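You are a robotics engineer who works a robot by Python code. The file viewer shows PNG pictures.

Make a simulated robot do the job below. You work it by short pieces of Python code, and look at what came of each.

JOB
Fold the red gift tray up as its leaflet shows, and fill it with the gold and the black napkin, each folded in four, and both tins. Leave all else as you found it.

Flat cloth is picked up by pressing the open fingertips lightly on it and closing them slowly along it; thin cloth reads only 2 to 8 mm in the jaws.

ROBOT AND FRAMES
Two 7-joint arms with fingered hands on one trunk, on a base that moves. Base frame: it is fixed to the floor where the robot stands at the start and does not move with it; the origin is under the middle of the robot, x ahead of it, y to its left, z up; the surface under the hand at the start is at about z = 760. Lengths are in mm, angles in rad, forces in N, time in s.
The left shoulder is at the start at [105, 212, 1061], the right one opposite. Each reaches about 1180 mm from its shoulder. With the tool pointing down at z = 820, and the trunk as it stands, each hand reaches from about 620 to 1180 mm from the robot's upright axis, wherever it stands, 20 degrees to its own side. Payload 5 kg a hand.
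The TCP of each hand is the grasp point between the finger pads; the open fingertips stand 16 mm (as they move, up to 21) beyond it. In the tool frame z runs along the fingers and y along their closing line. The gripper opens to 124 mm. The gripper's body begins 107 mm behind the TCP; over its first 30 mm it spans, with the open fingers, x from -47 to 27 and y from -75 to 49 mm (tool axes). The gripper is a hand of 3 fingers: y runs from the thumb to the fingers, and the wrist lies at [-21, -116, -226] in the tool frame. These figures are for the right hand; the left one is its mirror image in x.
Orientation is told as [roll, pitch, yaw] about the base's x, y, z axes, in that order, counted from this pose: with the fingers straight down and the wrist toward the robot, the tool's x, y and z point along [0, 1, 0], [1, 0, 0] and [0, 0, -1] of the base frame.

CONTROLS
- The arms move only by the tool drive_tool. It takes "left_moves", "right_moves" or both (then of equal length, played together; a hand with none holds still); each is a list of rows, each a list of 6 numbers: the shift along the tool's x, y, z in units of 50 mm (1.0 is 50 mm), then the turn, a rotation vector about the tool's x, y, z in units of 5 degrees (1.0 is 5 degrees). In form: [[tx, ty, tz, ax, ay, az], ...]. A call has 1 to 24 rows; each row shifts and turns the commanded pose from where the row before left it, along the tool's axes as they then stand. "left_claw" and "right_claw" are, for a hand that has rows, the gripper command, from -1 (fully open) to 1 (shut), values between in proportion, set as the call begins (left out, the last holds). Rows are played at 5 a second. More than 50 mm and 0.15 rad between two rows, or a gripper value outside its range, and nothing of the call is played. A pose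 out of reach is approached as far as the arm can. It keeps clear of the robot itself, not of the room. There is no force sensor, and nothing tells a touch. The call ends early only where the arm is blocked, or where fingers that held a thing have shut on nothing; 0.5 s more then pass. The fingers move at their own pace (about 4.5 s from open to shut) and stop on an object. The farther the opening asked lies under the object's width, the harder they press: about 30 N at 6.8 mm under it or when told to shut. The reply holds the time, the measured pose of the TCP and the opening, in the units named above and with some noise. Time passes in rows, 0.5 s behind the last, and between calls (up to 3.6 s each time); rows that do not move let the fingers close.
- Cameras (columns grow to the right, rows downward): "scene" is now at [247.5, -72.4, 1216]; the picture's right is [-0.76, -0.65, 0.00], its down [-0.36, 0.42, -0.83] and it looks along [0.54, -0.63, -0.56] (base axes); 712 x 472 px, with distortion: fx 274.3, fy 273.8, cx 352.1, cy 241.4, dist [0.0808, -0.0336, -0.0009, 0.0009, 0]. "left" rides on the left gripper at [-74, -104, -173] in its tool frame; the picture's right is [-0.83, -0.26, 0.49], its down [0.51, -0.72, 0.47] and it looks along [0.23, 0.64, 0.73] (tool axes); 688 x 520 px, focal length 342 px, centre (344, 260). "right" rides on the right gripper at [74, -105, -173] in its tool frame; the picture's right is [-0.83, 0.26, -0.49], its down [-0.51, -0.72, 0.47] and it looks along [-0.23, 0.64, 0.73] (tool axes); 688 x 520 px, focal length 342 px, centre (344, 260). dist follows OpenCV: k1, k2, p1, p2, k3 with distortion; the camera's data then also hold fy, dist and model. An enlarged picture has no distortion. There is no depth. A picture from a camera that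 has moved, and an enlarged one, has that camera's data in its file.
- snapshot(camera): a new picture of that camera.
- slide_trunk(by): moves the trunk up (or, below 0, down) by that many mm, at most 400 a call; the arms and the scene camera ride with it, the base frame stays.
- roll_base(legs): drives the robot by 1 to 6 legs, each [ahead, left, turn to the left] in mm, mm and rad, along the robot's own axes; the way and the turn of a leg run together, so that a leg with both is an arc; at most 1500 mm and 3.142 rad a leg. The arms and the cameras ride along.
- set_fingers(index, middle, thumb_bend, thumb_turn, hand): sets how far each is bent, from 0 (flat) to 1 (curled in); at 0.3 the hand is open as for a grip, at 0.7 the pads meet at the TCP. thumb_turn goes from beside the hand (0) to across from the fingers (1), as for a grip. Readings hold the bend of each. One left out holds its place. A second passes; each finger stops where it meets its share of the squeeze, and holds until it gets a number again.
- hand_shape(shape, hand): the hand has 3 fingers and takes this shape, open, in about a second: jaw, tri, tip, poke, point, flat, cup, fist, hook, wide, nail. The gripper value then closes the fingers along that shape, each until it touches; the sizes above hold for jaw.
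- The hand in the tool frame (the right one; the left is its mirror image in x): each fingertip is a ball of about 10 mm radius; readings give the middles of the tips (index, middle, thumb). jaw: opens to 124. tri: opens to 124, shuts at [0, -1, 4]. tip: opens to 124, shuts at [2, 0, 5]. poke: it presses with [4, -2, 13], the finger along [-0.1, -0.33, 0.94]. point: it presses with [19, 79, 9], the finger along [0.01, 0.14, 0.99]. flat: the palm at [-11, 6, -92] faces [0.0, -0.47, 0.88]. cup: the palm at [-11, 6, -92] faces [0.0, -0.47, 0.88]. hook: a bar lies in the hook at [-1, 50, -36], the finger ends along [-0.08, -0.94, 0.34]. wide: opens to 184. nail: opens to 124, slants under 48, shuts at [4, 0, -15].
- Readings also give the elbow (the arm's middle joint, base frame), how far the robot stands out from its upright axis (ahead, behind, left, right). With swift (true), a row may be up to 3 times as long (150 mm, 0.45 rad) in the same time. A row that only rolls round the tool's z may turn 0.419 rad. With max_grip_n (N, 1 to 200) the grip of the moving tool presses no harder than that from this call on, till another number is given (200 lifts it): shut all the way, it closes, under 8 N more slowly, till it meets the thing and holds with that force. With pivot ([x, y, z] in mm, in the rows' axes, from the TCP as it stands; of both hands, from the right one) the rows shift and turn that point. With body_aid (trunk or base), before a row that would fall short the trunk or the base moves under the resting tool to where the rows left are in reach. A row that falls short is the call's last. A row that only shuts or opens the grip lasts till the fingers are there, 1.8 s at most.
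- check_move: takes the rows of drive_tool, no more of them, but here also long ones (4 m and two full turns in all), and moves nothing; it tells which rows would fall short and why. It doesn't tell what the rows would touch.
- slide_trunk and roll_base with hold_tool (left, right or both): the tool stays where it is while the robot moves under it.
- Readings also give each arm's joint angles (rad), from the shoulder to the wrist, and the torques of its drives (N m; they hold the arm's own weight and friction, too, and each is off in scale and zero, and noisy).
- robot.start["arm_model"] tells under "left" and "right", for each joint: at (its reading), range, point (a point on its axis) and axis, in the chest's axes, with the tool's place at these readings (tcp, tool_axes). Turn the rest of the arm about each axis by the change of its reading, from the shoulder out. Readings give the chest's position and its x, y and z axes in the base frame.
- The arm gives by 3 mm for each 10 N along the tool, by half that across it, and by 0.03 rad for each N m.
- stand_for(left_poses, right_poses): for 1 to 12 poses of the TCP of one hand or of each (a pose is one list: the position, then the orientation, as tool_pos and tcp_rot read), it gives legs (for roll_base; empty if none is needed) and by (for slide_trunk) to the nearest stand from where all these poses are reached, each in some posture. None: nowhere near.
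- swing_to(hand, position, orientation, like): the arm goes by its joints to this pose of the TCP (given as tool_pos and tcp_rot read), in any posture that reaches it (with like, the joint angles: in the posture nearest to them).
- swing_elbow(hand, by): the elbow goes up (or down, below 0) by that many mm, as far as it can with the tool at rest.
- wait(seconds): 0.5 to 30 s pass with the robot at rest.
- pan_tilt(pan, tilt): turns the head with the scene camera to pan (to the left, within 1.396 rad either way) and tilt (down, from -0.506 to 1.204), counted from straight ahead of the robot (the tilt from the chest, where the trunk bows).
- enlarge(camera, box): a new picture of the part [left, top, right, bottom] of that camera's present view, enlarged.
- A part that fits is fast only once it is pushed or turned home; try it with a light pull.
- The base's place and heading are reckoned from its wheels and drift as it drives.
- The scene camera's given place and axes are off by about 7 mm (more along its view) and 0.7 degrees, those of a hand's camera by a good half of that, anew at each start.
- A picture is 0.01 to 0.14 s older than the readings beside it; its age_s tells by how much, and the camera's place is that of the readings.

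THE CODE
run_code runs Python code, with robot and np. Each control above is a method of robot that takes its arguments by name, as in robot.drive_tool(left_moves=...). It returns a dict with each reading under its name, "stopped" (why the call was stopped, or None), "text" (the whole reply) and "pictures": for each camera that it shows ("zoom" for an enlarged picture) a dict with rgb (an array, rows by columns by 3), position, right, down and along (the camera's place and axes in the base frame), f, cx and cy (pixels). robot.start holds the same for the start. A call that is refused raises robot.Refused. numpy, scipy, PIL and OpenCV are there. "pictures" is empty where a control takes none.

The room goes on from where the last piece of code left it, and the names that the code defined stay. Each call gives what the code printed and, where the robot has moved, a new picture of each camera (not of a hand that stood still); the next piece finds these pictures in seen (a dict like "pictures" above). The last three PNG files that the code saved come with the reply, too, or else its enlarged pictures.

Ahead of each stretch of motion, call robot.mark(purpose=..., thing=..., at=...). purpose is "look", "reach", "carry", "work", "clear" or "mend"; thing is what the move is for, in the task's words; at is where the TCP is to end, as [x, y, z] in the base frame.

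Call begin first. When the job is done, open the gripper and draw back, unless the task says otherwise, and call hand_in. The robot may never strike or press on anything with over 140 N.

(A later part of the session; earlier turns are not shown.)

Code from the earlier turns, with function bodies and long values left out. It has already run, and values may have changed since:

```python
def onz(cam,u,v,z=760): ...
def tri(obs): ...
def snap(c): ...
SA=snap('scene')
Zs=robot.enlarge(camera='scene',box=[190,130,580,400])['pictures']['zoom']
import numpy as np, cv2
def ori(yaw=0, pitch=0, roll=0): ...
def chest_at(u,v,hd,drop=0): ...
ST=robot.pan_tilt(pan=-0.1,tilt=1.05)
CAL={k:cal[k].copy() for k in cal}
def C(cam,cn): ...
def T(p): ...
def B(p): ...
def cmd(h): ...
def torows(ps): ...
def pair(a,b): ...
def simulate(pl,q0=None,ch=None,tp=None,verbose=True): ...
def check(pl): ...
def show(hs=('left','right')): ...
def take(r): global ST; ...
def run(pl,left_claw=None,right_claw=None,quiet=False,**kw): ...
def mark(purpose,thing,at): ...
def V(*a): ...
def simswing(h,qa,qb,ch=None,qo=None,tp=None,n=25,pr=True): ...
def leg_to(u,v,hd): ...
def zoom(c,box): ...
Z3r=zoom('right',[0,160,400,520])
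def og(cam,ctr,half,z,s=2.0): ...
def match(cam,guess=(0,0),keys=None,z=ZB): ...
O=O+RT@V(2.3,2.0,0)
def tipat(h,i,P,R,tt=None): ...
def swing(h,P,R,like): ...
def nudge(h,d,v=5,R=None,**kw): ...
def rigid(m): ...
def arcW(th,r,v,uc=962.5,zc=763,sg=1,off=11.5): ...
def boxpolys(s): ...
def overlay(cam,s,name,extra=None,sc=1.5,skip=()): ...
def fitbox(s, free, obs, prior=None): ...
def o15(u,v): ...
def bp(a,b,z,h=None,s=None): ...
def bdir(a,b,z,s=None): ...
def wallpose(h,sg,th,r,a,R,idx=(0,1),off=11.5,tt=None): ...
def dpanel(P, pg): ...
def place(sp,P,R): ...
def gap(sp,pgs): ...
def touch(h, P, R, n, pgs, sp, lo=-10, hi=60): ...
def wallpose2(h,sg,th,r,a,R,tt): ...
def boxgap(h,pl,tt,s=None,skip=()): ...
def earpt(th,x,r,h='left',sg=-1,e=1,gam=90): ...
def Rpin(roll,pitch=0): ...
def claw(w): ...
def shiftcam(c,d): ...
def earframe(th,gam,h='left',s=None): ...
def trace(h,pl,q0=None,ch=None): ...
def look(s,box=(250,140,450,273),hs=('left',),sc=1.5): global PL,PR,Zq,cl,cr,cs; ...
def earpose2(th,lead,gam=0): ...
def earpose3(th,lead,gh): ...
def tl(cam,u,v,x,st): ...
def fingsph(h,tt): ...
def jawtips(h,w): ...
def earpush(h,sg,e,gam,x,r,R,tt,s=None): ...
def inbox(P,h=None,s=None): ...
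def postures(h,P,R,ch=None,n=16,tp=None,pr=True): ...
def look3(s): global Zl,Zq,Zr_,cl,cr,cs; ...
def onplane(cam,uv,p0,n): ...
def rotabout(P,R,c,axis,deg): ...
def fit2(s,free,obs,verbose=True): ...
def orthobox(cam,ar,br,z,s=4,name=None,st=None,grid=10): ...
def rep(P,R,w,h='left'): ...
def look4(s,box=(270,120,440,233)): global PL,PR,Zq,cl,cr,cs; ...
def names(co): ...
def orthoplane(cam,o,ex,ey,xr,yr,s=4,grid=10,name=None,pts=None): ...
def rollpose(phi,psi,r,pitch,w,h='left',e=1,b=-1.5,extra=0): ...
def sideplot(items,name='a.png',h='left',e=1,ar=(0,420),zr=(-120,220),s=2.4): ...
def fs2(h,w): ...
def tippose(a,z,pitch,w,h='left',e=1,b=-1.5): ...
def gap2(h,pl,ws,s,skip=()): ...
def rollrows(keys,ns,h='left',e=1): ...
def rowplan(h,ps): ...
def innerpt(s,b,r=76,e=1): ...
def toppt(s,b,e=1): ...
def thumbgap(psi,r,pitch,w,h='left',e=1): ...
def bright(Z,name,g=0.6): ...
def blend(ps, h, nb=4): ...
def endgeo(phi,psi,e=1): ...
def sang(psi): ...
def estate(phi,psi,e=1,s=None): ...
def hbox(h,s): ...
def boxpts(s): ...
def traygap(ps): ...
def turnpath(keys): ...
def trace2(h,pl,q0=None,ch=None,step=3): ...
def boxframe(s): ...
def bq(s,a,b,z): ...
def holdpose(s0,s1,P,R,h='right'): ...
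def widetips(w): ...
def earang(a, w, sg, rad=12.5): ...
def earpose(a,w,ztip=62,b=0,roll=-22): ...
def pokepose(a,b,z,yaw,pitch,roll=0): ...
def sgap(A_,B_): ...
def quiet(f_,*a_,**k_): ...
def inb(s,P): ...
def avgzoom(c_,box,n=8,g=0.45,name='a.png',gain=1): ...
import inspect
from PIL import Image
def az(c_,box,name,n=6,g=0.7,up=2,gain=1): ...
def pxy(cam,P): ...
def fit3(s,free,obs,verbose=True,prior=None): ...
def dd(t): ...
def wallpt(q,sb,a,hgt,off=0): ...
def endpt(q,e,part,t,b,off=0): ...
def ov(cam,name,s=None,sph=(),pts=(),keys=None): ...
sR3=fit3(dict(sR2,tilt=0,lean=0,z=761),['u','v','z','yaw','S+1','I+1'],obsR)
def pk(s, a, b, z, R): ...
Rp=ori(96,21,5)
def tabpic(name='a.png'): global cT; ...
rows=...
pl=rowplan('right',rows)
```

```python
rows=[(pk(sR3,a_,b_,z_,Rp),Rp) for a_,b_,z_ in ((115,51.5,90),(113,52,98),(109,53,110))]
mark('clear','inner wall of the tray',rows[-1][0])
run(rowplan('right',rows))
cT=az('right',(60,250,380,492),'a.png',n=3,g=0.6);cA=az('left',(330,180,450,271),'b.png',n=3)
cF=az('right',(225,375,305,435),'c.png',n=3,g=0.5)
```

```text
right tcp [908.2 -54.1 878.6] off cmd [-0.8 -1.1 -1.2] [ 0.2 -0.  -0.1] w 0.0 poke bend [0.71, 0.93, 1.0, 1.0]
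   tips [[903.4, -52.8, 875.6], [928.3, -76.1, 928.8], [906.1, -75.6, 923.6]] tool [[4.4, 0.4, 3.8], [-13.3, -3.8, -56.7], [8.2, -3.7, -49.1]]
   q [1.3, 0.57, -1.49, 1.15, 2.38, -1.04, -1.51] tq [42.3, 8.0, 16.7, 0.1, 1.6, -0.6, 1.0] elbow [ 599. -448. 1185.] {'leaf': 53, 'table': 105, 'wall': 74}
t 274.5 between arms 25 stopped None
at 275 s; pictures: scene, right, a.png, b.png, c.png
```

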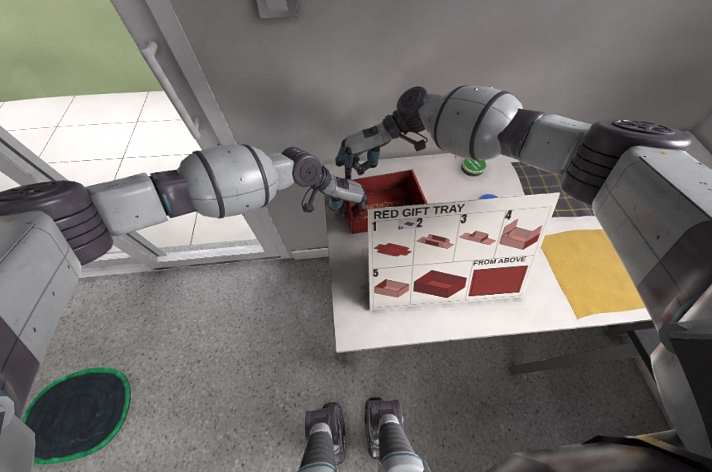

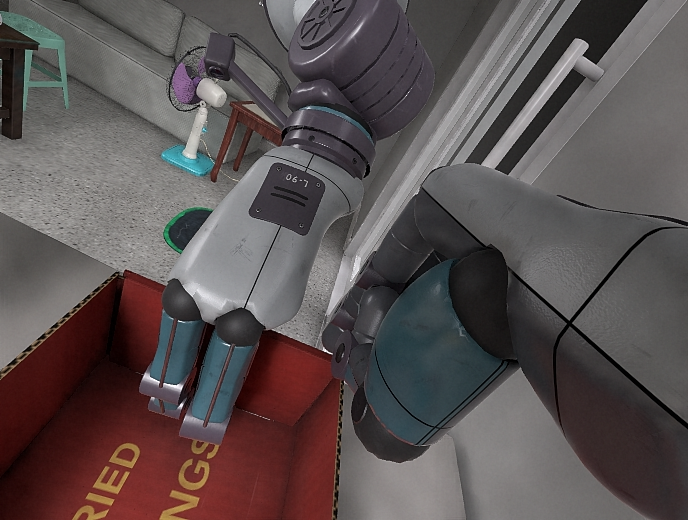

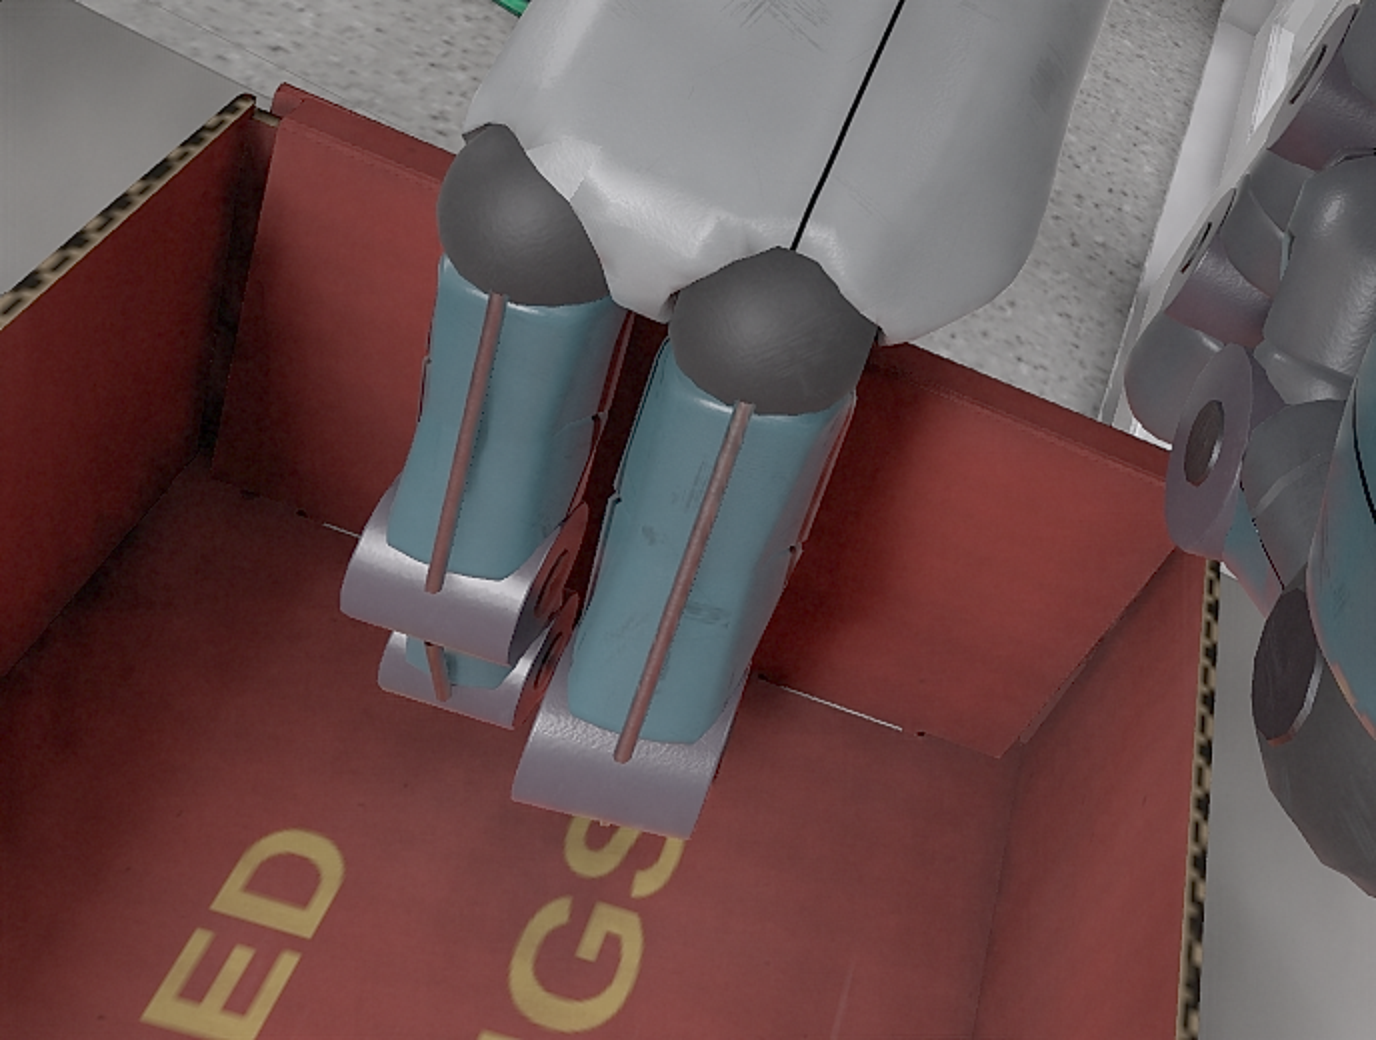

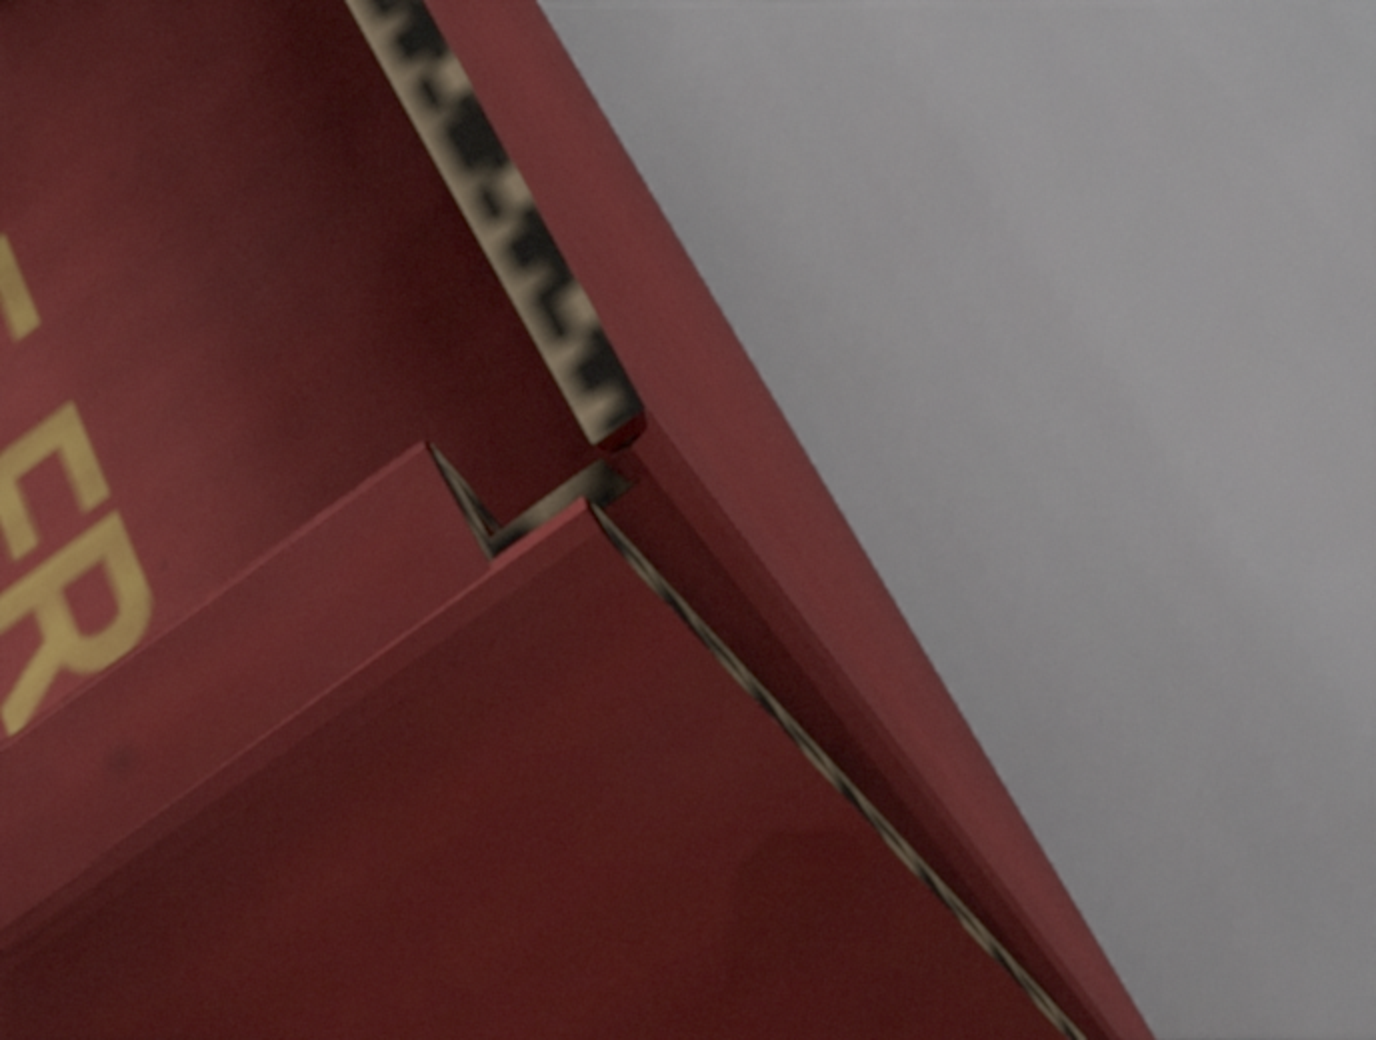

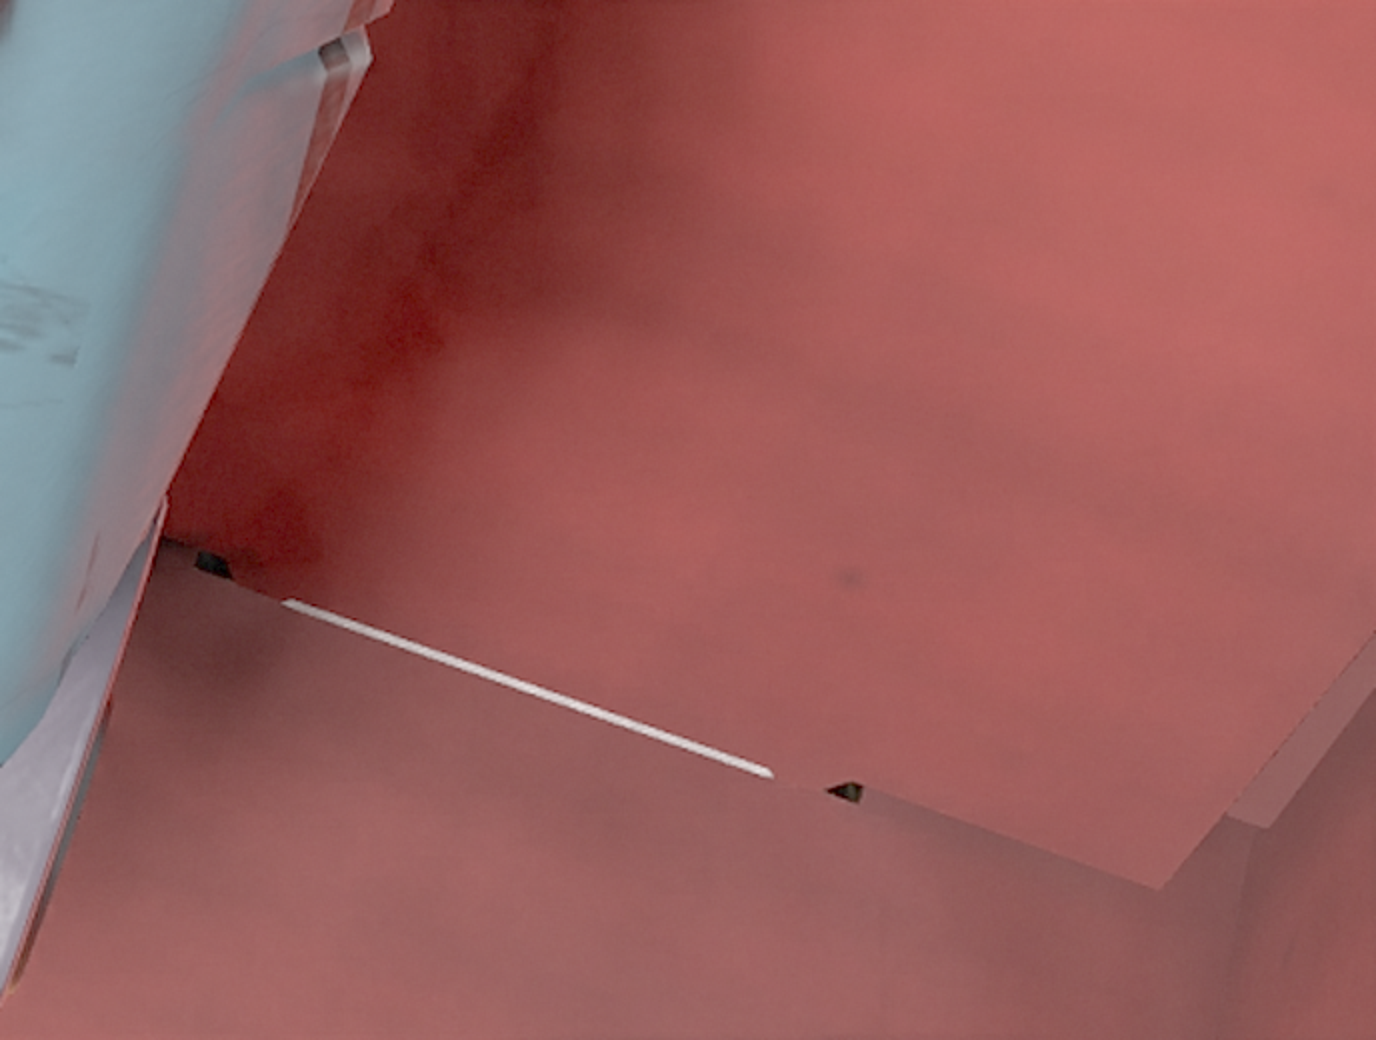

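```python
cF=az('left',(245,115,355,198),'a.png',n=20,g=0.5,gain=1.6)
cC=az('left',(160,30,400,211),'b.png',g=0.55,n=6)
cS=az('scene',(330,155,440,228),'c.png',n=4,g=0.6)
```

```text
at 275 s; pictures: a.png, b.png, c.png
```

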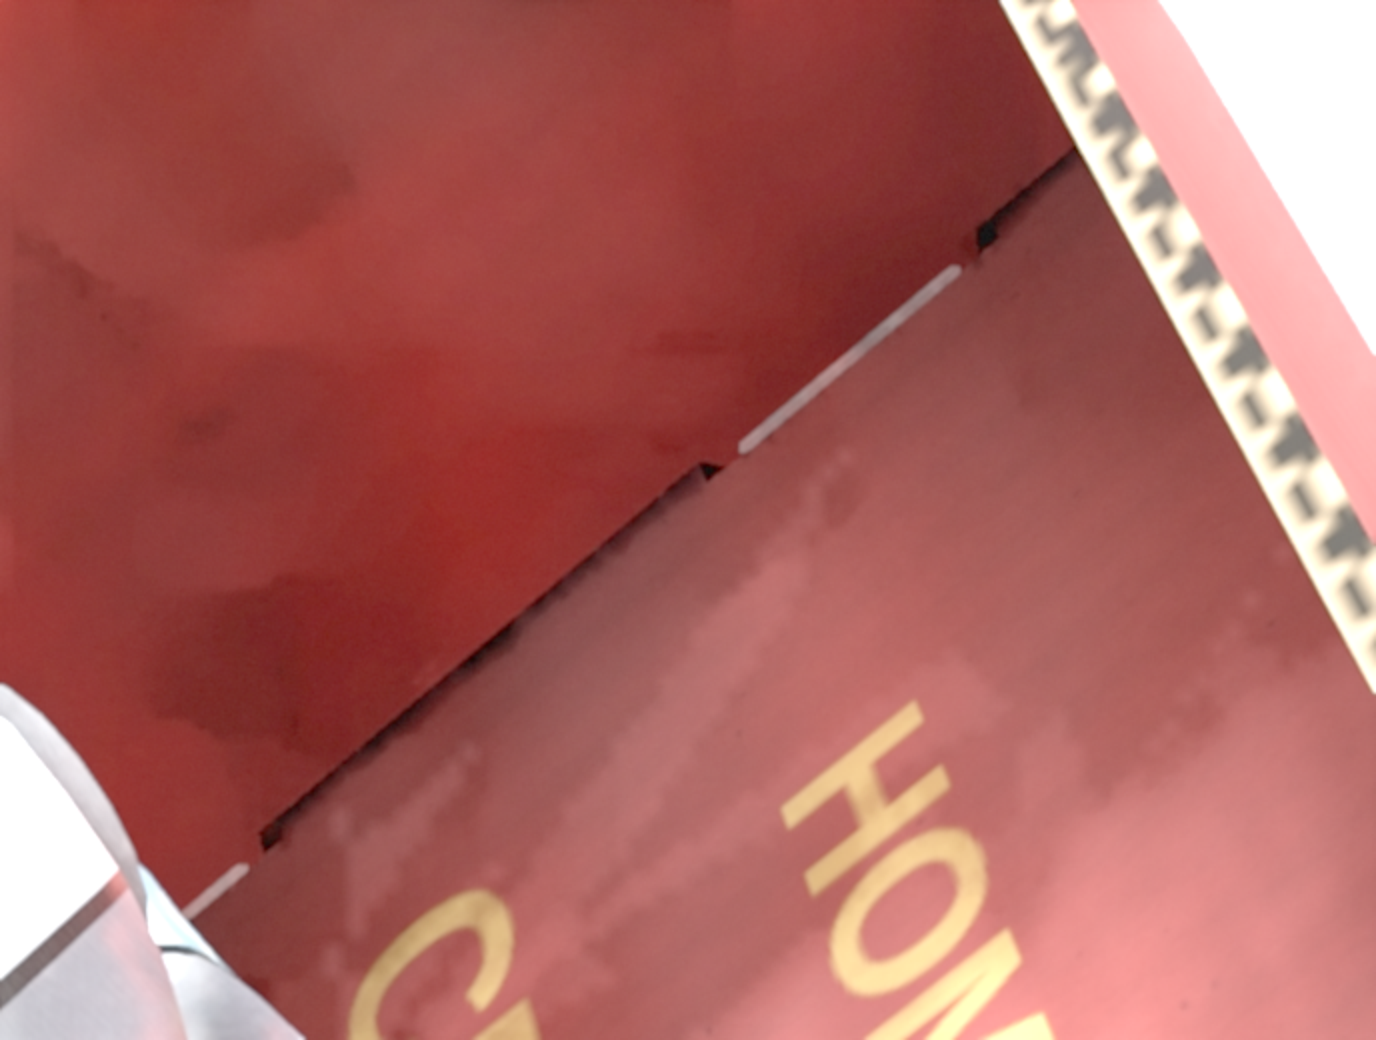

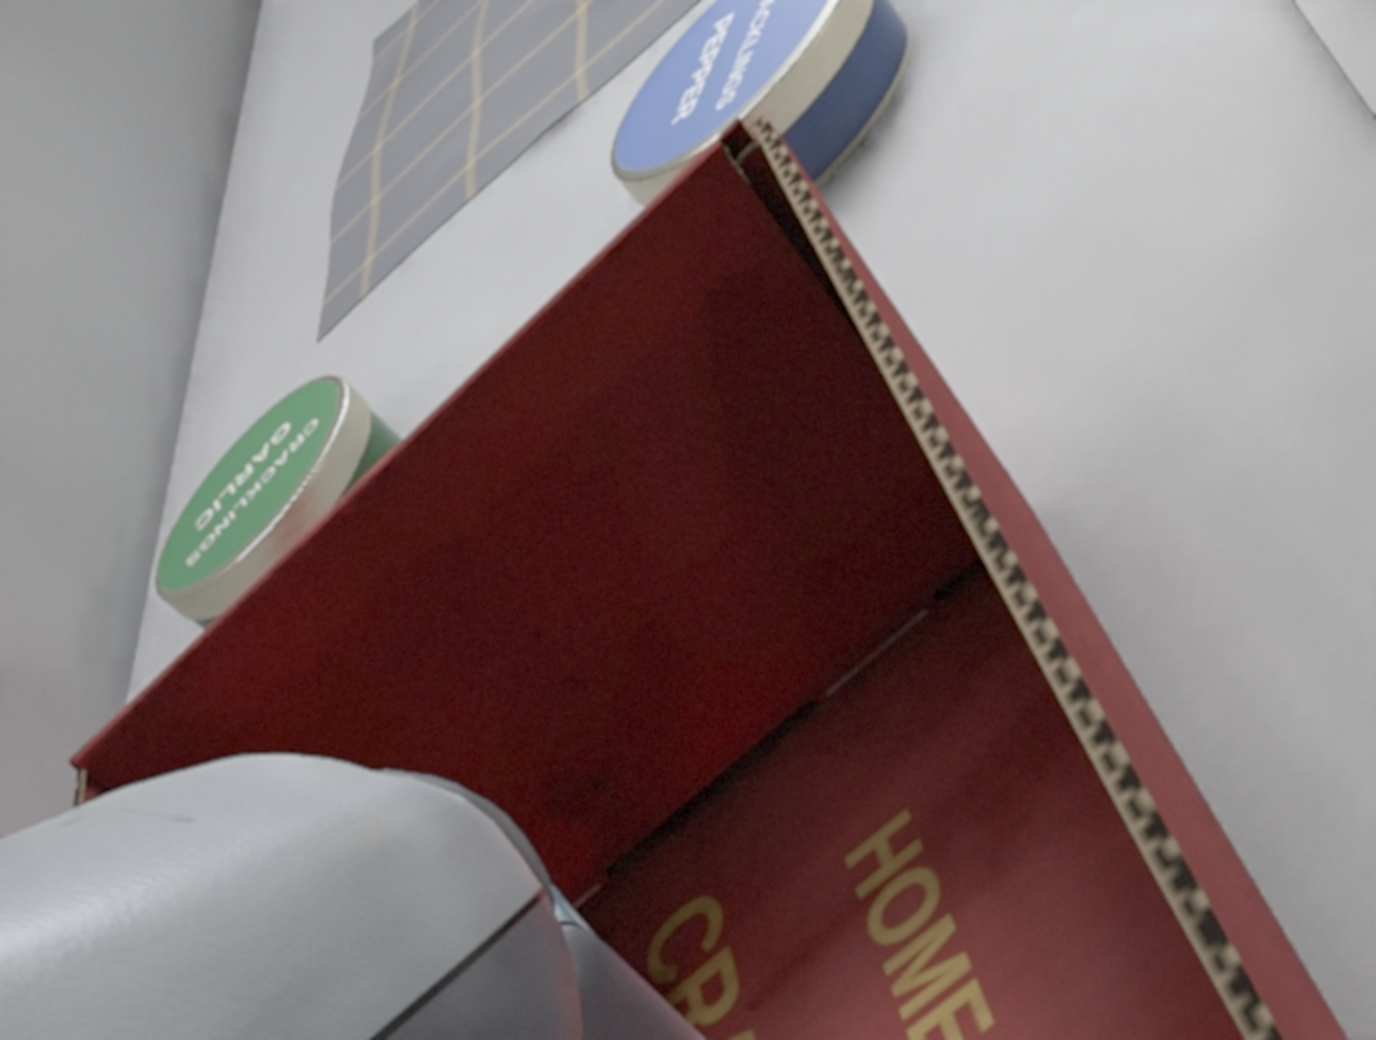

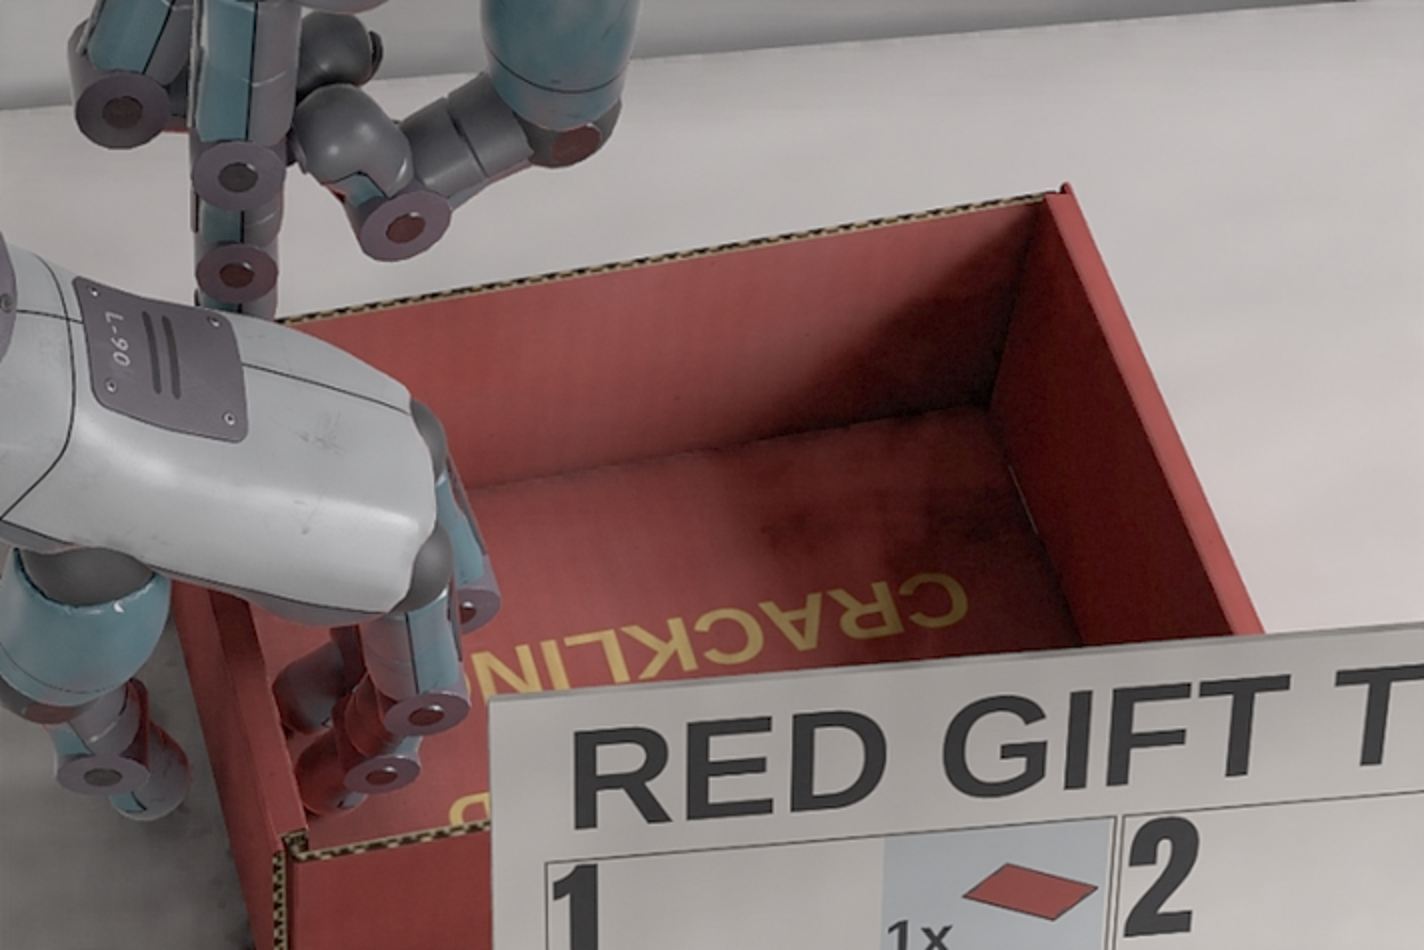

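```python
print([k for k in ST.keys()])
print({k:ST[k] for k in ST if 'base' in k or 'stands' in k or 'chest' in k or 'trunk' in k})
robot.mark(purpose='look',thing='gold and black napkin',at=[float(x_) for x_ in B(cmd('right')[0])])
take(robot.pan_tilt(pan=-0.95,tilt=1.05))
S0=snap('scene');Image.fromarray(S0['rgb']).resize((1424,944),Image.LANCZOS).save('a.png')
```

```text
['stopped', 'text', 'clock', 'left_tool_pos', 'left_tcp_rot', 'left_width', 'left_shape', 'left_bend', 'left_fingertips', 'left_joint angles', 'left_joint torques', 'left_elbow', 'right_tool_pos', 'right_tcp_rot', 'right_width', 'right_shape', 'right_bend', 'right_fingertips', 'right_joint angles', 'right_joint torques', 'right_elbow', "right joints allow a turn about the tool's z of", 'trunk travel left (down, up)', 'robot x, y, heading', 'stands out', 'chest position', 'chest axes', 'head pan, tilt', 'pictures']
{'trunk travel left (down, up)': [-549.0, 14.0], 'stands out': [810.0, 260.0, 500.0, 530.0], 'chest position': [189.3, -71.5, 1369.9], 'chest axes': [[0.9261, -0.3329, -0.1776], [0.3382, 0.9411, 0.0], [0.1672, -0.0601, 0.9841]]}
at 276 s; pictures: scene, a.png
```

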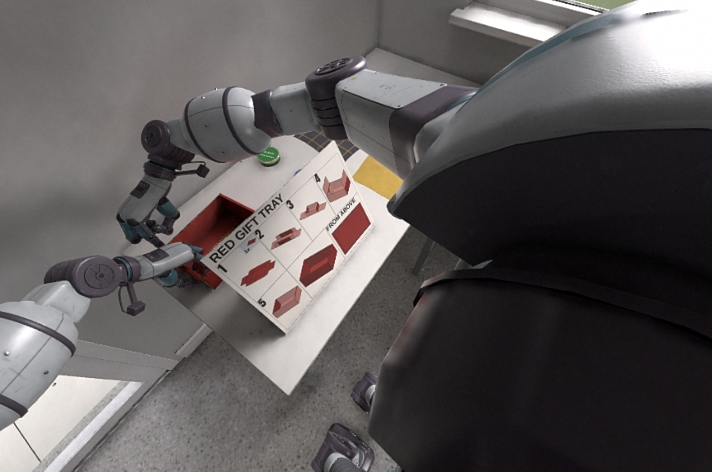

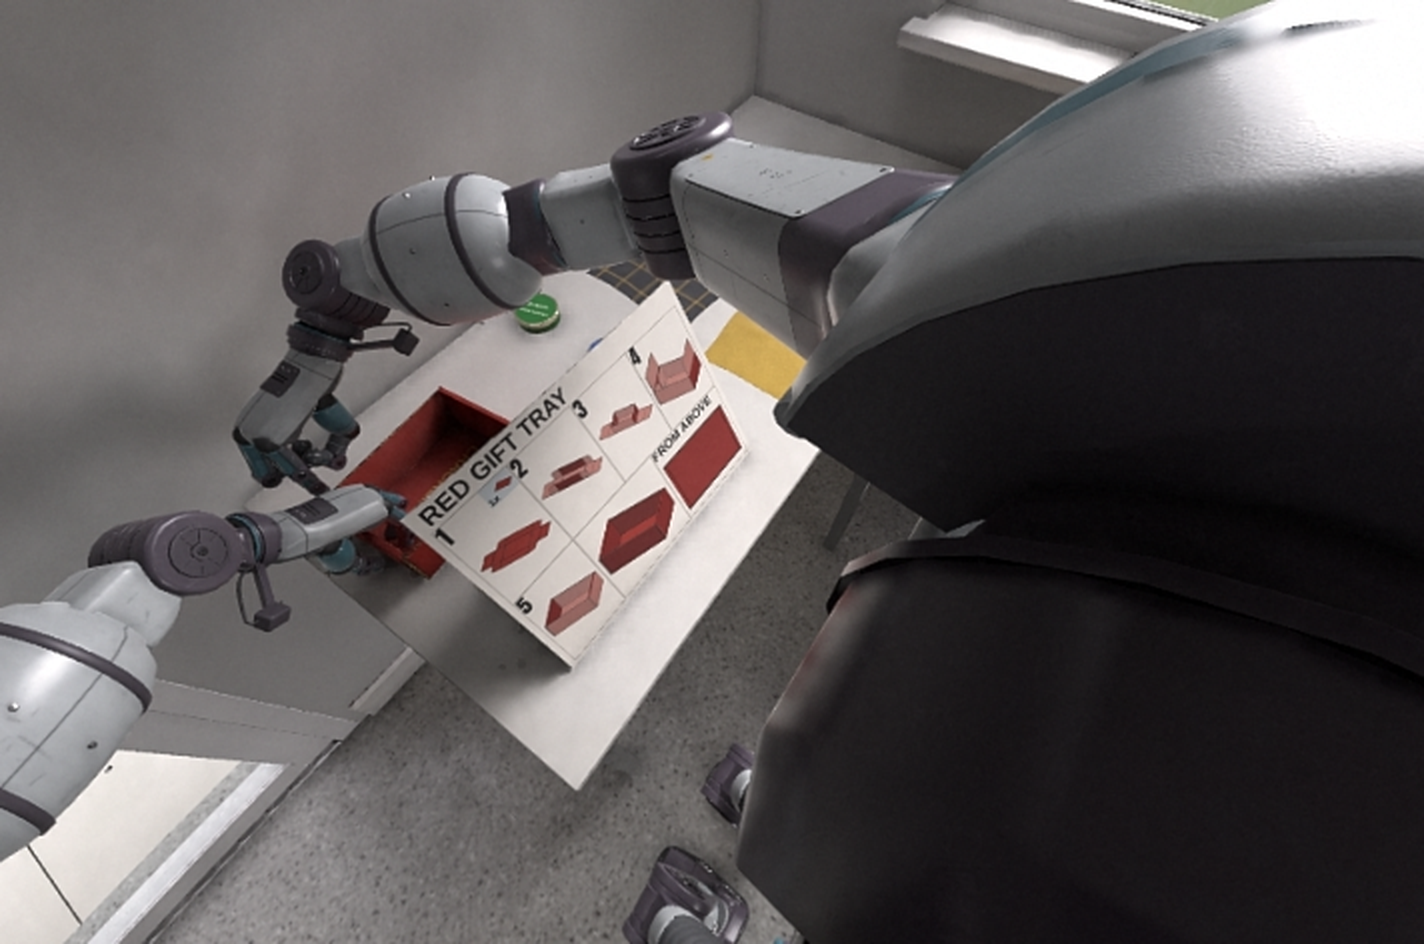

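```python
cams=[(k,v_) for k,v_ in globals().items() if isinstance(v_,dict) and 'rgb' in v_ and 'position' in v_]
for k,v_ in cams: print(k,np.round(v_['position']),np.round(v_['along'],2),round(float(v_['f'])))
P0_=robot.start['pictures']['scene']
Image.fromarray(P0_['rgb']).resize((1424,944),Image.LANCZOS).save('a.png')
print(O,CAL)
```

```text
S0 [ 256. -156. 1510.] [ 0.14 -0.48 -0.87] 274
SA [ 212.  -97. 1245.] [ 0.26 -0.92 -0.3 ] 274
SB [ 275.   33. 1215.] [ 0.77  0.28 -0.57] 274
sc [ 248.  -72. 1216.] [ 0.54 -0.63 -0.56] 274
cr [ 869. -222. 1004.] [ 0.13  0.9  -0.42] 342
cl [762.  43. 955.] [ 0.3  -0.62 -0.73] 342
Zr [ 740. -505.  973.] [ 0.41  0.81 -0.41] 613
Zs [ 104.  -65. 1530.] [ 0.46 -0.52 -0.72] 490
Zl [863. 155. 828.] [ 0.04 -0.98 -0.18] 1071
Zr2 [ 474. -527. 1449.] [ 0.64 -0.23 -0.73] 714
Zh [ 104.  -65. 1530.] [ 0.46 -0.52 -0.72] 1000
Zh2 [ 104.  -65. 1530.] [ 0.46 -0.52 -0.72] 665
Zb [ 474. -527. 1449.] [ 0.64 -0.23 -0.73] 1548
z [ 299. -118. 1510.] [ 0.45 -0.21 -0.87] 3266
Z2b [ 118.   -7. 1510.] [ 0.49 -0.05 -0.87] 641
Zlf [ 558. -144. 1384.] [ 0.64  0.23 -0.73] 1484
Zrf [ 474. -527. 1450.] [ 0.64 -0.23 -0.73] 1484
cam [ 118.   -7. 1510.] [ 0.49 -0.05 -0.87] 711
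Z3s [ 300. -119. 1510.] [ 0.45 -0.21 -0.87] 893
Z3l [ 669. -397. 1385.] [ 0.68  0.   -0.73] 647
Z3r [ 460. -729. 1450.] [ 0.53 -0.44 -0.73] 495
Z3s2 [ 300. -119. 1510.] [ 0.45 -0.21 -0.87] 631
REF [ 626. -332. 1452.] [ 0.69 -0.02 -0.72] 659
Zk [ 301. -119. 1510.] [ 0.45 -0.21 -0.87] 1260
cs [ 318.   -9. 1513.] [ 0.49 -0.05 -0.87] 1640
Zq [ 300. -118. 1510.] [ 0.45 -0.21 -0.87] 1640
z1 [ 848. -246.  906.] [ 0.61 -0.18 -0.77] 848
z2 [ 300. -119. 1510.] [ 0.45 -0.21 -0.87] 2463
z3 [ 710. -434.  950.] [ 0.44  0.54 -0.71] 1047
Zq2 [ 300. -118. 1510.] [ 0.45 -0.21 -0.87] 1094
PL [ 737. -211.  953.] [ 0.09 -0.68 -0.73] 342
cl2 [686. 100. 997.] [ 0.4  -0.57 -0.72] 342
PR [ 741. -513.  993.] [ 0.41  0.81 -0.42] 342
Zlc [955. -98. 936.] [-0.36 -0.47 -0.81] 742
cr0 [ 802.  -44. 1049.] [ 0.67 -0.15 -0.73] 342
Z2_ [ 739. -313. 1047.] [ 0.58 -0.35 -0.73] 809
c1 [ 318.   -9. 1513.] [ 0.49 -0.05 -0.87] 1870
c2 [ 318.   -9. 1513.] [ 0.49 -0.05 -0.87] 2183
Zr_ [ 735. -312. 1004.] [ 0.56 -0.35 -0.75] 904
Z [864. 155. 829.] [ 0.04 -0.98 -0.18] 2543
c3 [ 860. -231.  974.] [ 0.13  0.9  -0.41] 613
c0 [ 319.   -9. 1513.] [ 0.49 -0.05 -0.87] 274
cA [742.  48. 950.] [ 0.34 -0.62 -0.71] 1956
cB [ 864. -238.  994.] [ 0.13  0.9  -0.42] 784
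cC [742.  48. 950.] [ 0.34 -0.62 -0.71] 982
cD [ 864. -238.  994.] [ 0.13  0.9  -0.42] 2944
cE [ 864. -238.  994.] [ 0.13  0.9  -0.42] 2944
cF [742.  48. 950.] [ 0.34 -0.62 -0.71] 2142
cB2 [ 856. -219.  987.] [ 0.11  0.88 -0.46] 736
cS [ 319.   -9. 1513.] [ 0.49 -0.05 -0.87] 1788
cT [ 859. -222. 1009.] [ 0.11  0.88 -0.47] 736
[2.83763528 1.1125763  0.        ] {'scene': array([-4.10608340e+00,  5.49084252e-01, -3.49521658e+00, -4.92294252e-03,
        7.99005178e-04,  5.78867566e-03]), 'left': array([ 3.63796190e+00, -1.28863539e+00, -1.13277870e+00,  4.26966197e-03,
        9.59917016e-03,  1.35144109e-03]), 'right': array([-1.11383855e+00, -6.01556474e+00,  2.57496766e-01, -3.99033086e-03,
        1.21476571e-02,  9.99264525e-04])}
at 276 s; pictures: a.png
```

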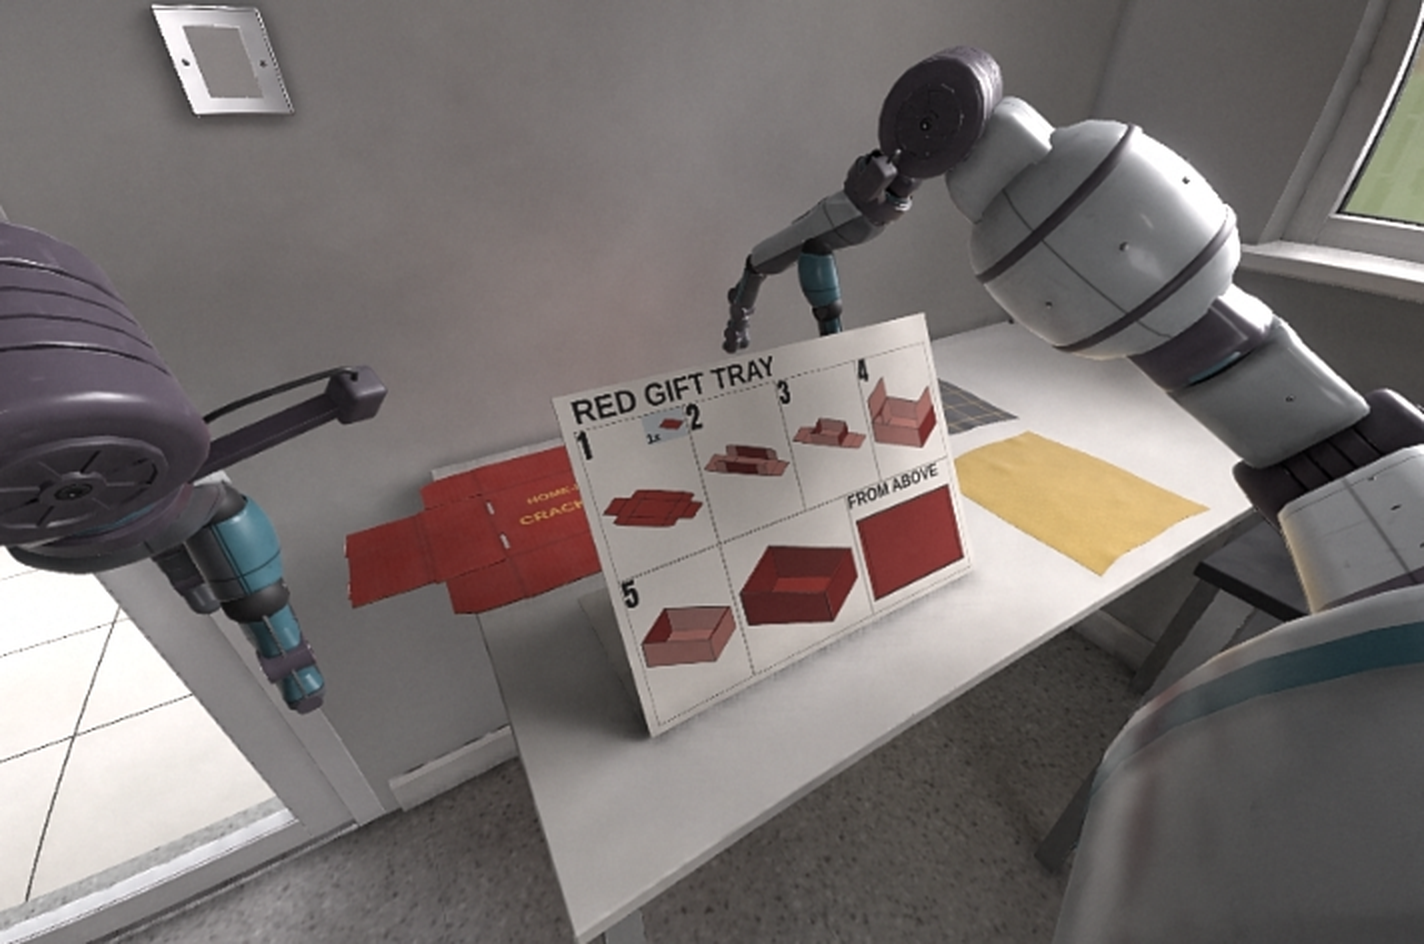

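```python
Image.fromarray(SA['rgb']).resize((1424,944),Image.LANCZOS).save('a.png')
bright(Zs,'b.png',0.7)
bright(Z3r,'c.png',0.7)
```

```text
at 276 s; pictures: a.png, b.png, c.png
```

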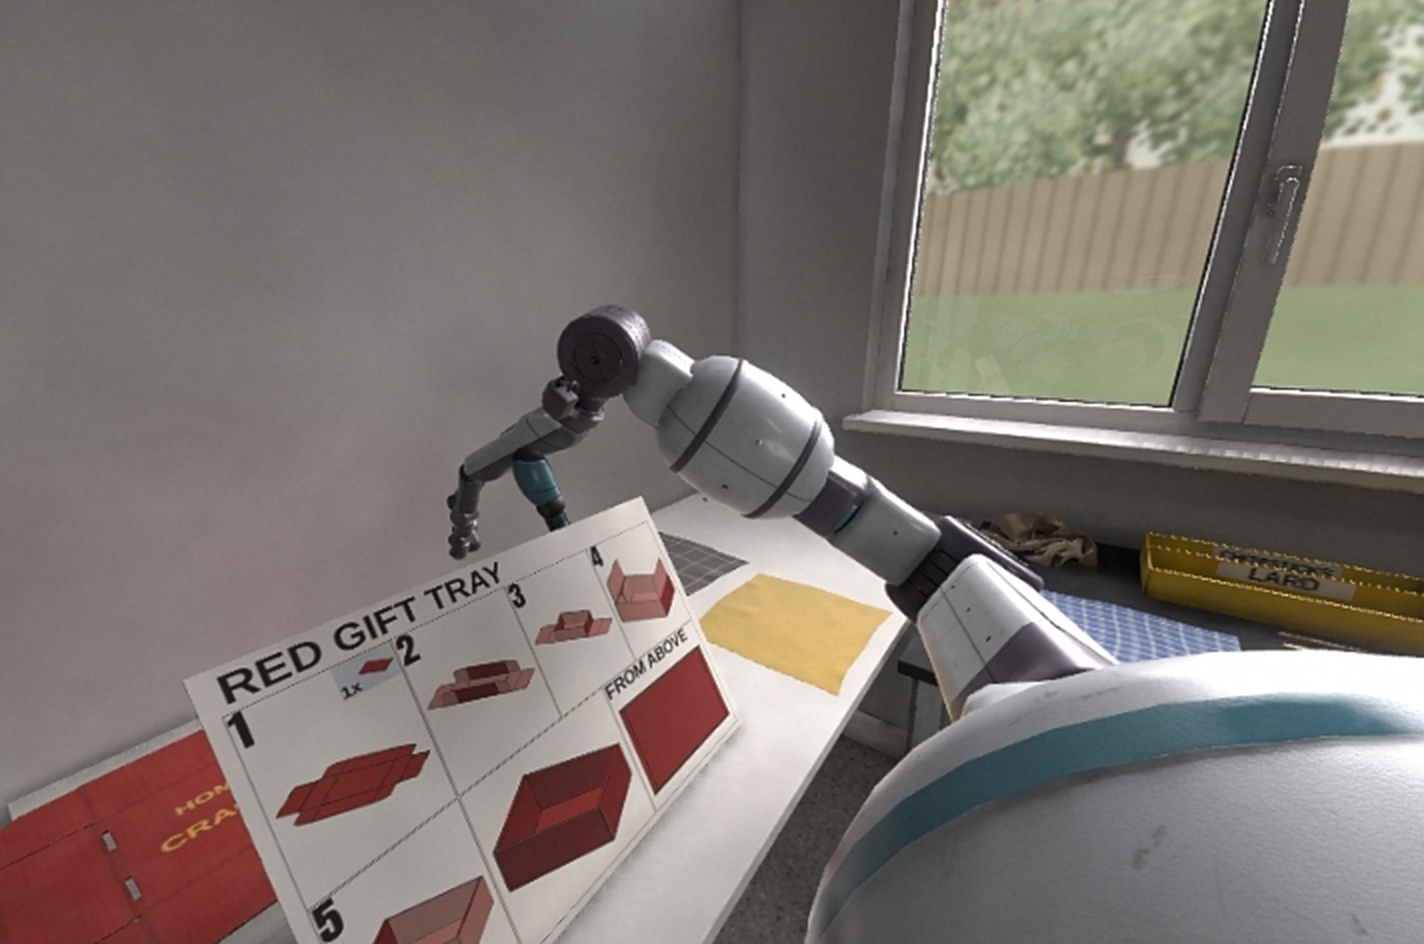

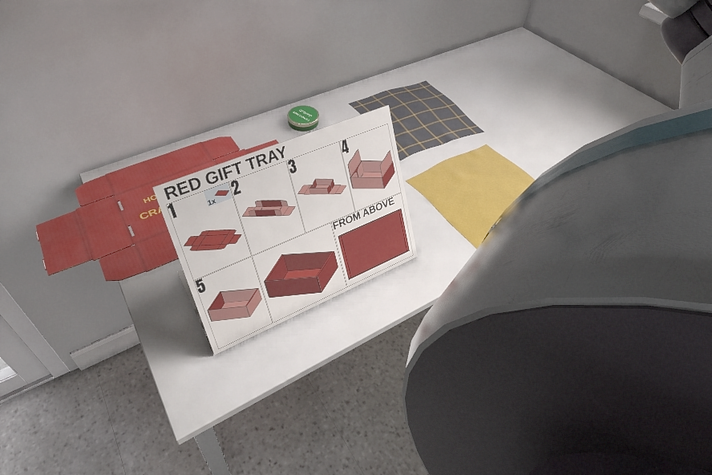

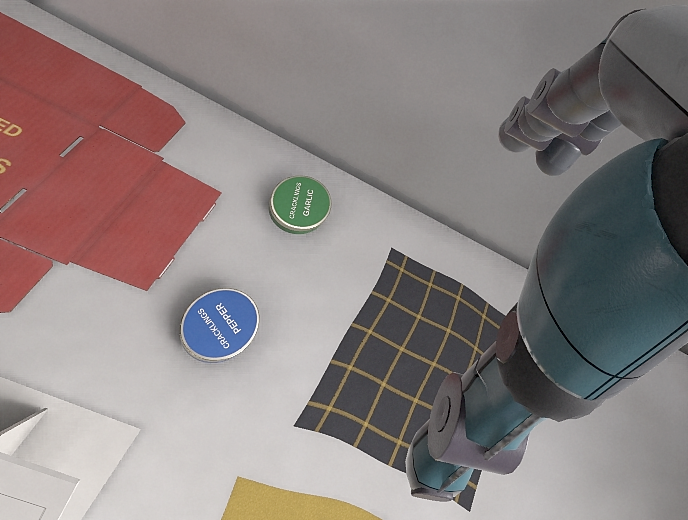

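```python
Osave=O.copy()
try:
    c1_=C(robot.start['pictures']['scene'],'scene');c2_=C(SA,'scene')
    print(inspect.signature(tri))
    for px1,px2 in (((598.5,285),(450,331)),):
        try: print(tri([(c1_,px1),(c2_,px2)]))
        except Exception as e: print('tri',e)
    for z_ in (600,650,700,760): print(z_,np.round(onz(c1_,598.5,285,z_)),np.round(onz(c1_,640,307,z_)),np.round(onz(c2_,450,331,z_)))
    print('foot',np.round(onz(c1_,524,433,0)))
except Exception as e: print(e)
ch=chest_at(100,-500,-10);print(ch)
r=postures('left',V(575,-636,776),ori(-7,0),ch=ch,n=8);print(type(r));print(r)
print({h:[j['range'] for j in robot.start['arm_model'][h]['joints']] if 'joints' in robot.start['arm_model'][h] else list(robot.start['arm_model'][h].keys()) for h in ('left','right')})
print(ST['robot x, y, heading'],T(V(*ST['robot x, y, heading'][:2],0)))
```

```text
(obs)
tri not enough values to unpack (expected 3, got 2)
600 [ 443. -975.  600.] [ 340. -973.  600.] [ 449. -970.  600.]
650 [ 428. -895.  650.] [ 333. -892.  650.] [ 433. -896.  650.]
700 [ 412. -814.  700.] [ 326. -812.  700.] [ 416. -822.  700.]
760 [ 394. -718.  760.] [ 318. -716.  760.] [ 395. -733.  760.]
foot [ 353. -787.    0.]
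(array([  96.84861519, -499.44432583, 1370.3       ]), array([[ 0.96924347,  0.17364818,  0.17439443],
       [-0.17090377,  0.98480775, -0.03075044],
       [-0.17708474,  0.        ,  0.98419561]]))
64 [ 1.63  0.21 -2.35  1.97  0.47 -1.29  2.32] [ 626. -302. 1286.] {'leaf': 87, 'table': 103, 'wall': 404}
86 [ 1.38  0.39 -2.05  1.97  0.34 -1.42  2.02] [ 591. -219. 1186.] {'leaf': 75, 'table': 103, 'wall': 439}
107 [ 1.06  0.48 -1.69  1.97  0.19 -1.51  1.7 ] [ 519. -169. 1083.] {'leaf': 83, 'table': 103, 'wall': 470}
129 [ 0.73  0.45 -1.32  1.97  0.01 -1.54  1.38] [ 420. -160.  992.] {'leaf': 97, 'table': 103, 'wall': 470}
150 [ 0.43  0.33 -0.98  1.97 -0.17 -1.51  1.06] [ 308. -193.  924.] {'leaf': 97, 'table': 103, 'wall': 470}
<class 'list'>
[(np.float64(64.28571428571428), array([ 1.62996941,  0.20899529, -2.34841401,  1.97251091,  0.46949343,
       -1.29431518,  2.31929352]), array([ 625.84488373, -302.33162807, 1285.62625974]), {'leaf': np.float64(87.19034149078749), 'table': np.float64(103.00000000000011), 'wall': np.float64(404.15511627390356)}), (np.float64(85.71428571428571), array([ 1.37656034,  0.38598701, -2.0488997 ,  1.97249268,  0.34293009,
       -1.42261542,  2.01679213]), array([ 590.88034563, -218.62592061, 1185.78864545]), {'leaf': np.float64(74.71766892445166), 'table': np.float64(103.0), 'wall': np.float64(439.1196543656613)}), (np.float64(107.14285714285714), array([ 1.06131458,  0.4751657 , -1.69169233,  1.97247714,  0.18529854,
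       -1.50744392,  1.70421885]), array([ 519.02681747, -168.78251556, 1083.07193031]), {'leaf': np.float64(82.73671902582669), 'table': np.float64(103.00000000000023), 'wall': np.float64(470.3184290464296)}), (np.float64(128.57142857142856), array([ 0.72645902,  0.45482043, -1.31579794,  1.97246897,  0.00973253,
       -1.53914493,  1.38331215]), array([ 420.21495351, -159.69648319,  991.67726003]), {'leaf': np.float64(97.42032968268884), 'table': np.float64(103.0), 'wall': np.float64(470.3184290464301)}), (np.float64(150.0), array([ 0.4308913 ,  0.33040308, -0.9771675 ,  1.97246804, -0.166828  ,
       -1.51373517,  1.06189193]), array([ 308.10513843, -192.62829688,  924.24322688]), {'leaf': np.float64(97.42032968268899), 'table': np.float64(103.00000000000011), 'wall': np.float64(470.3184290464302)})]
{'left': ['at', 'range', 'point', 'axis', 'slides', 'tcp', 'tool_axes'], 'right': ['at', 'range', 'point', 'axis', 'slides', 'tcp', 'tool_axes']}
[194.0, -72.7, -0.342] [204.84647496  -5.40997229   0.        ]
at 276 s; pictures: none, as the robot has not moved
```

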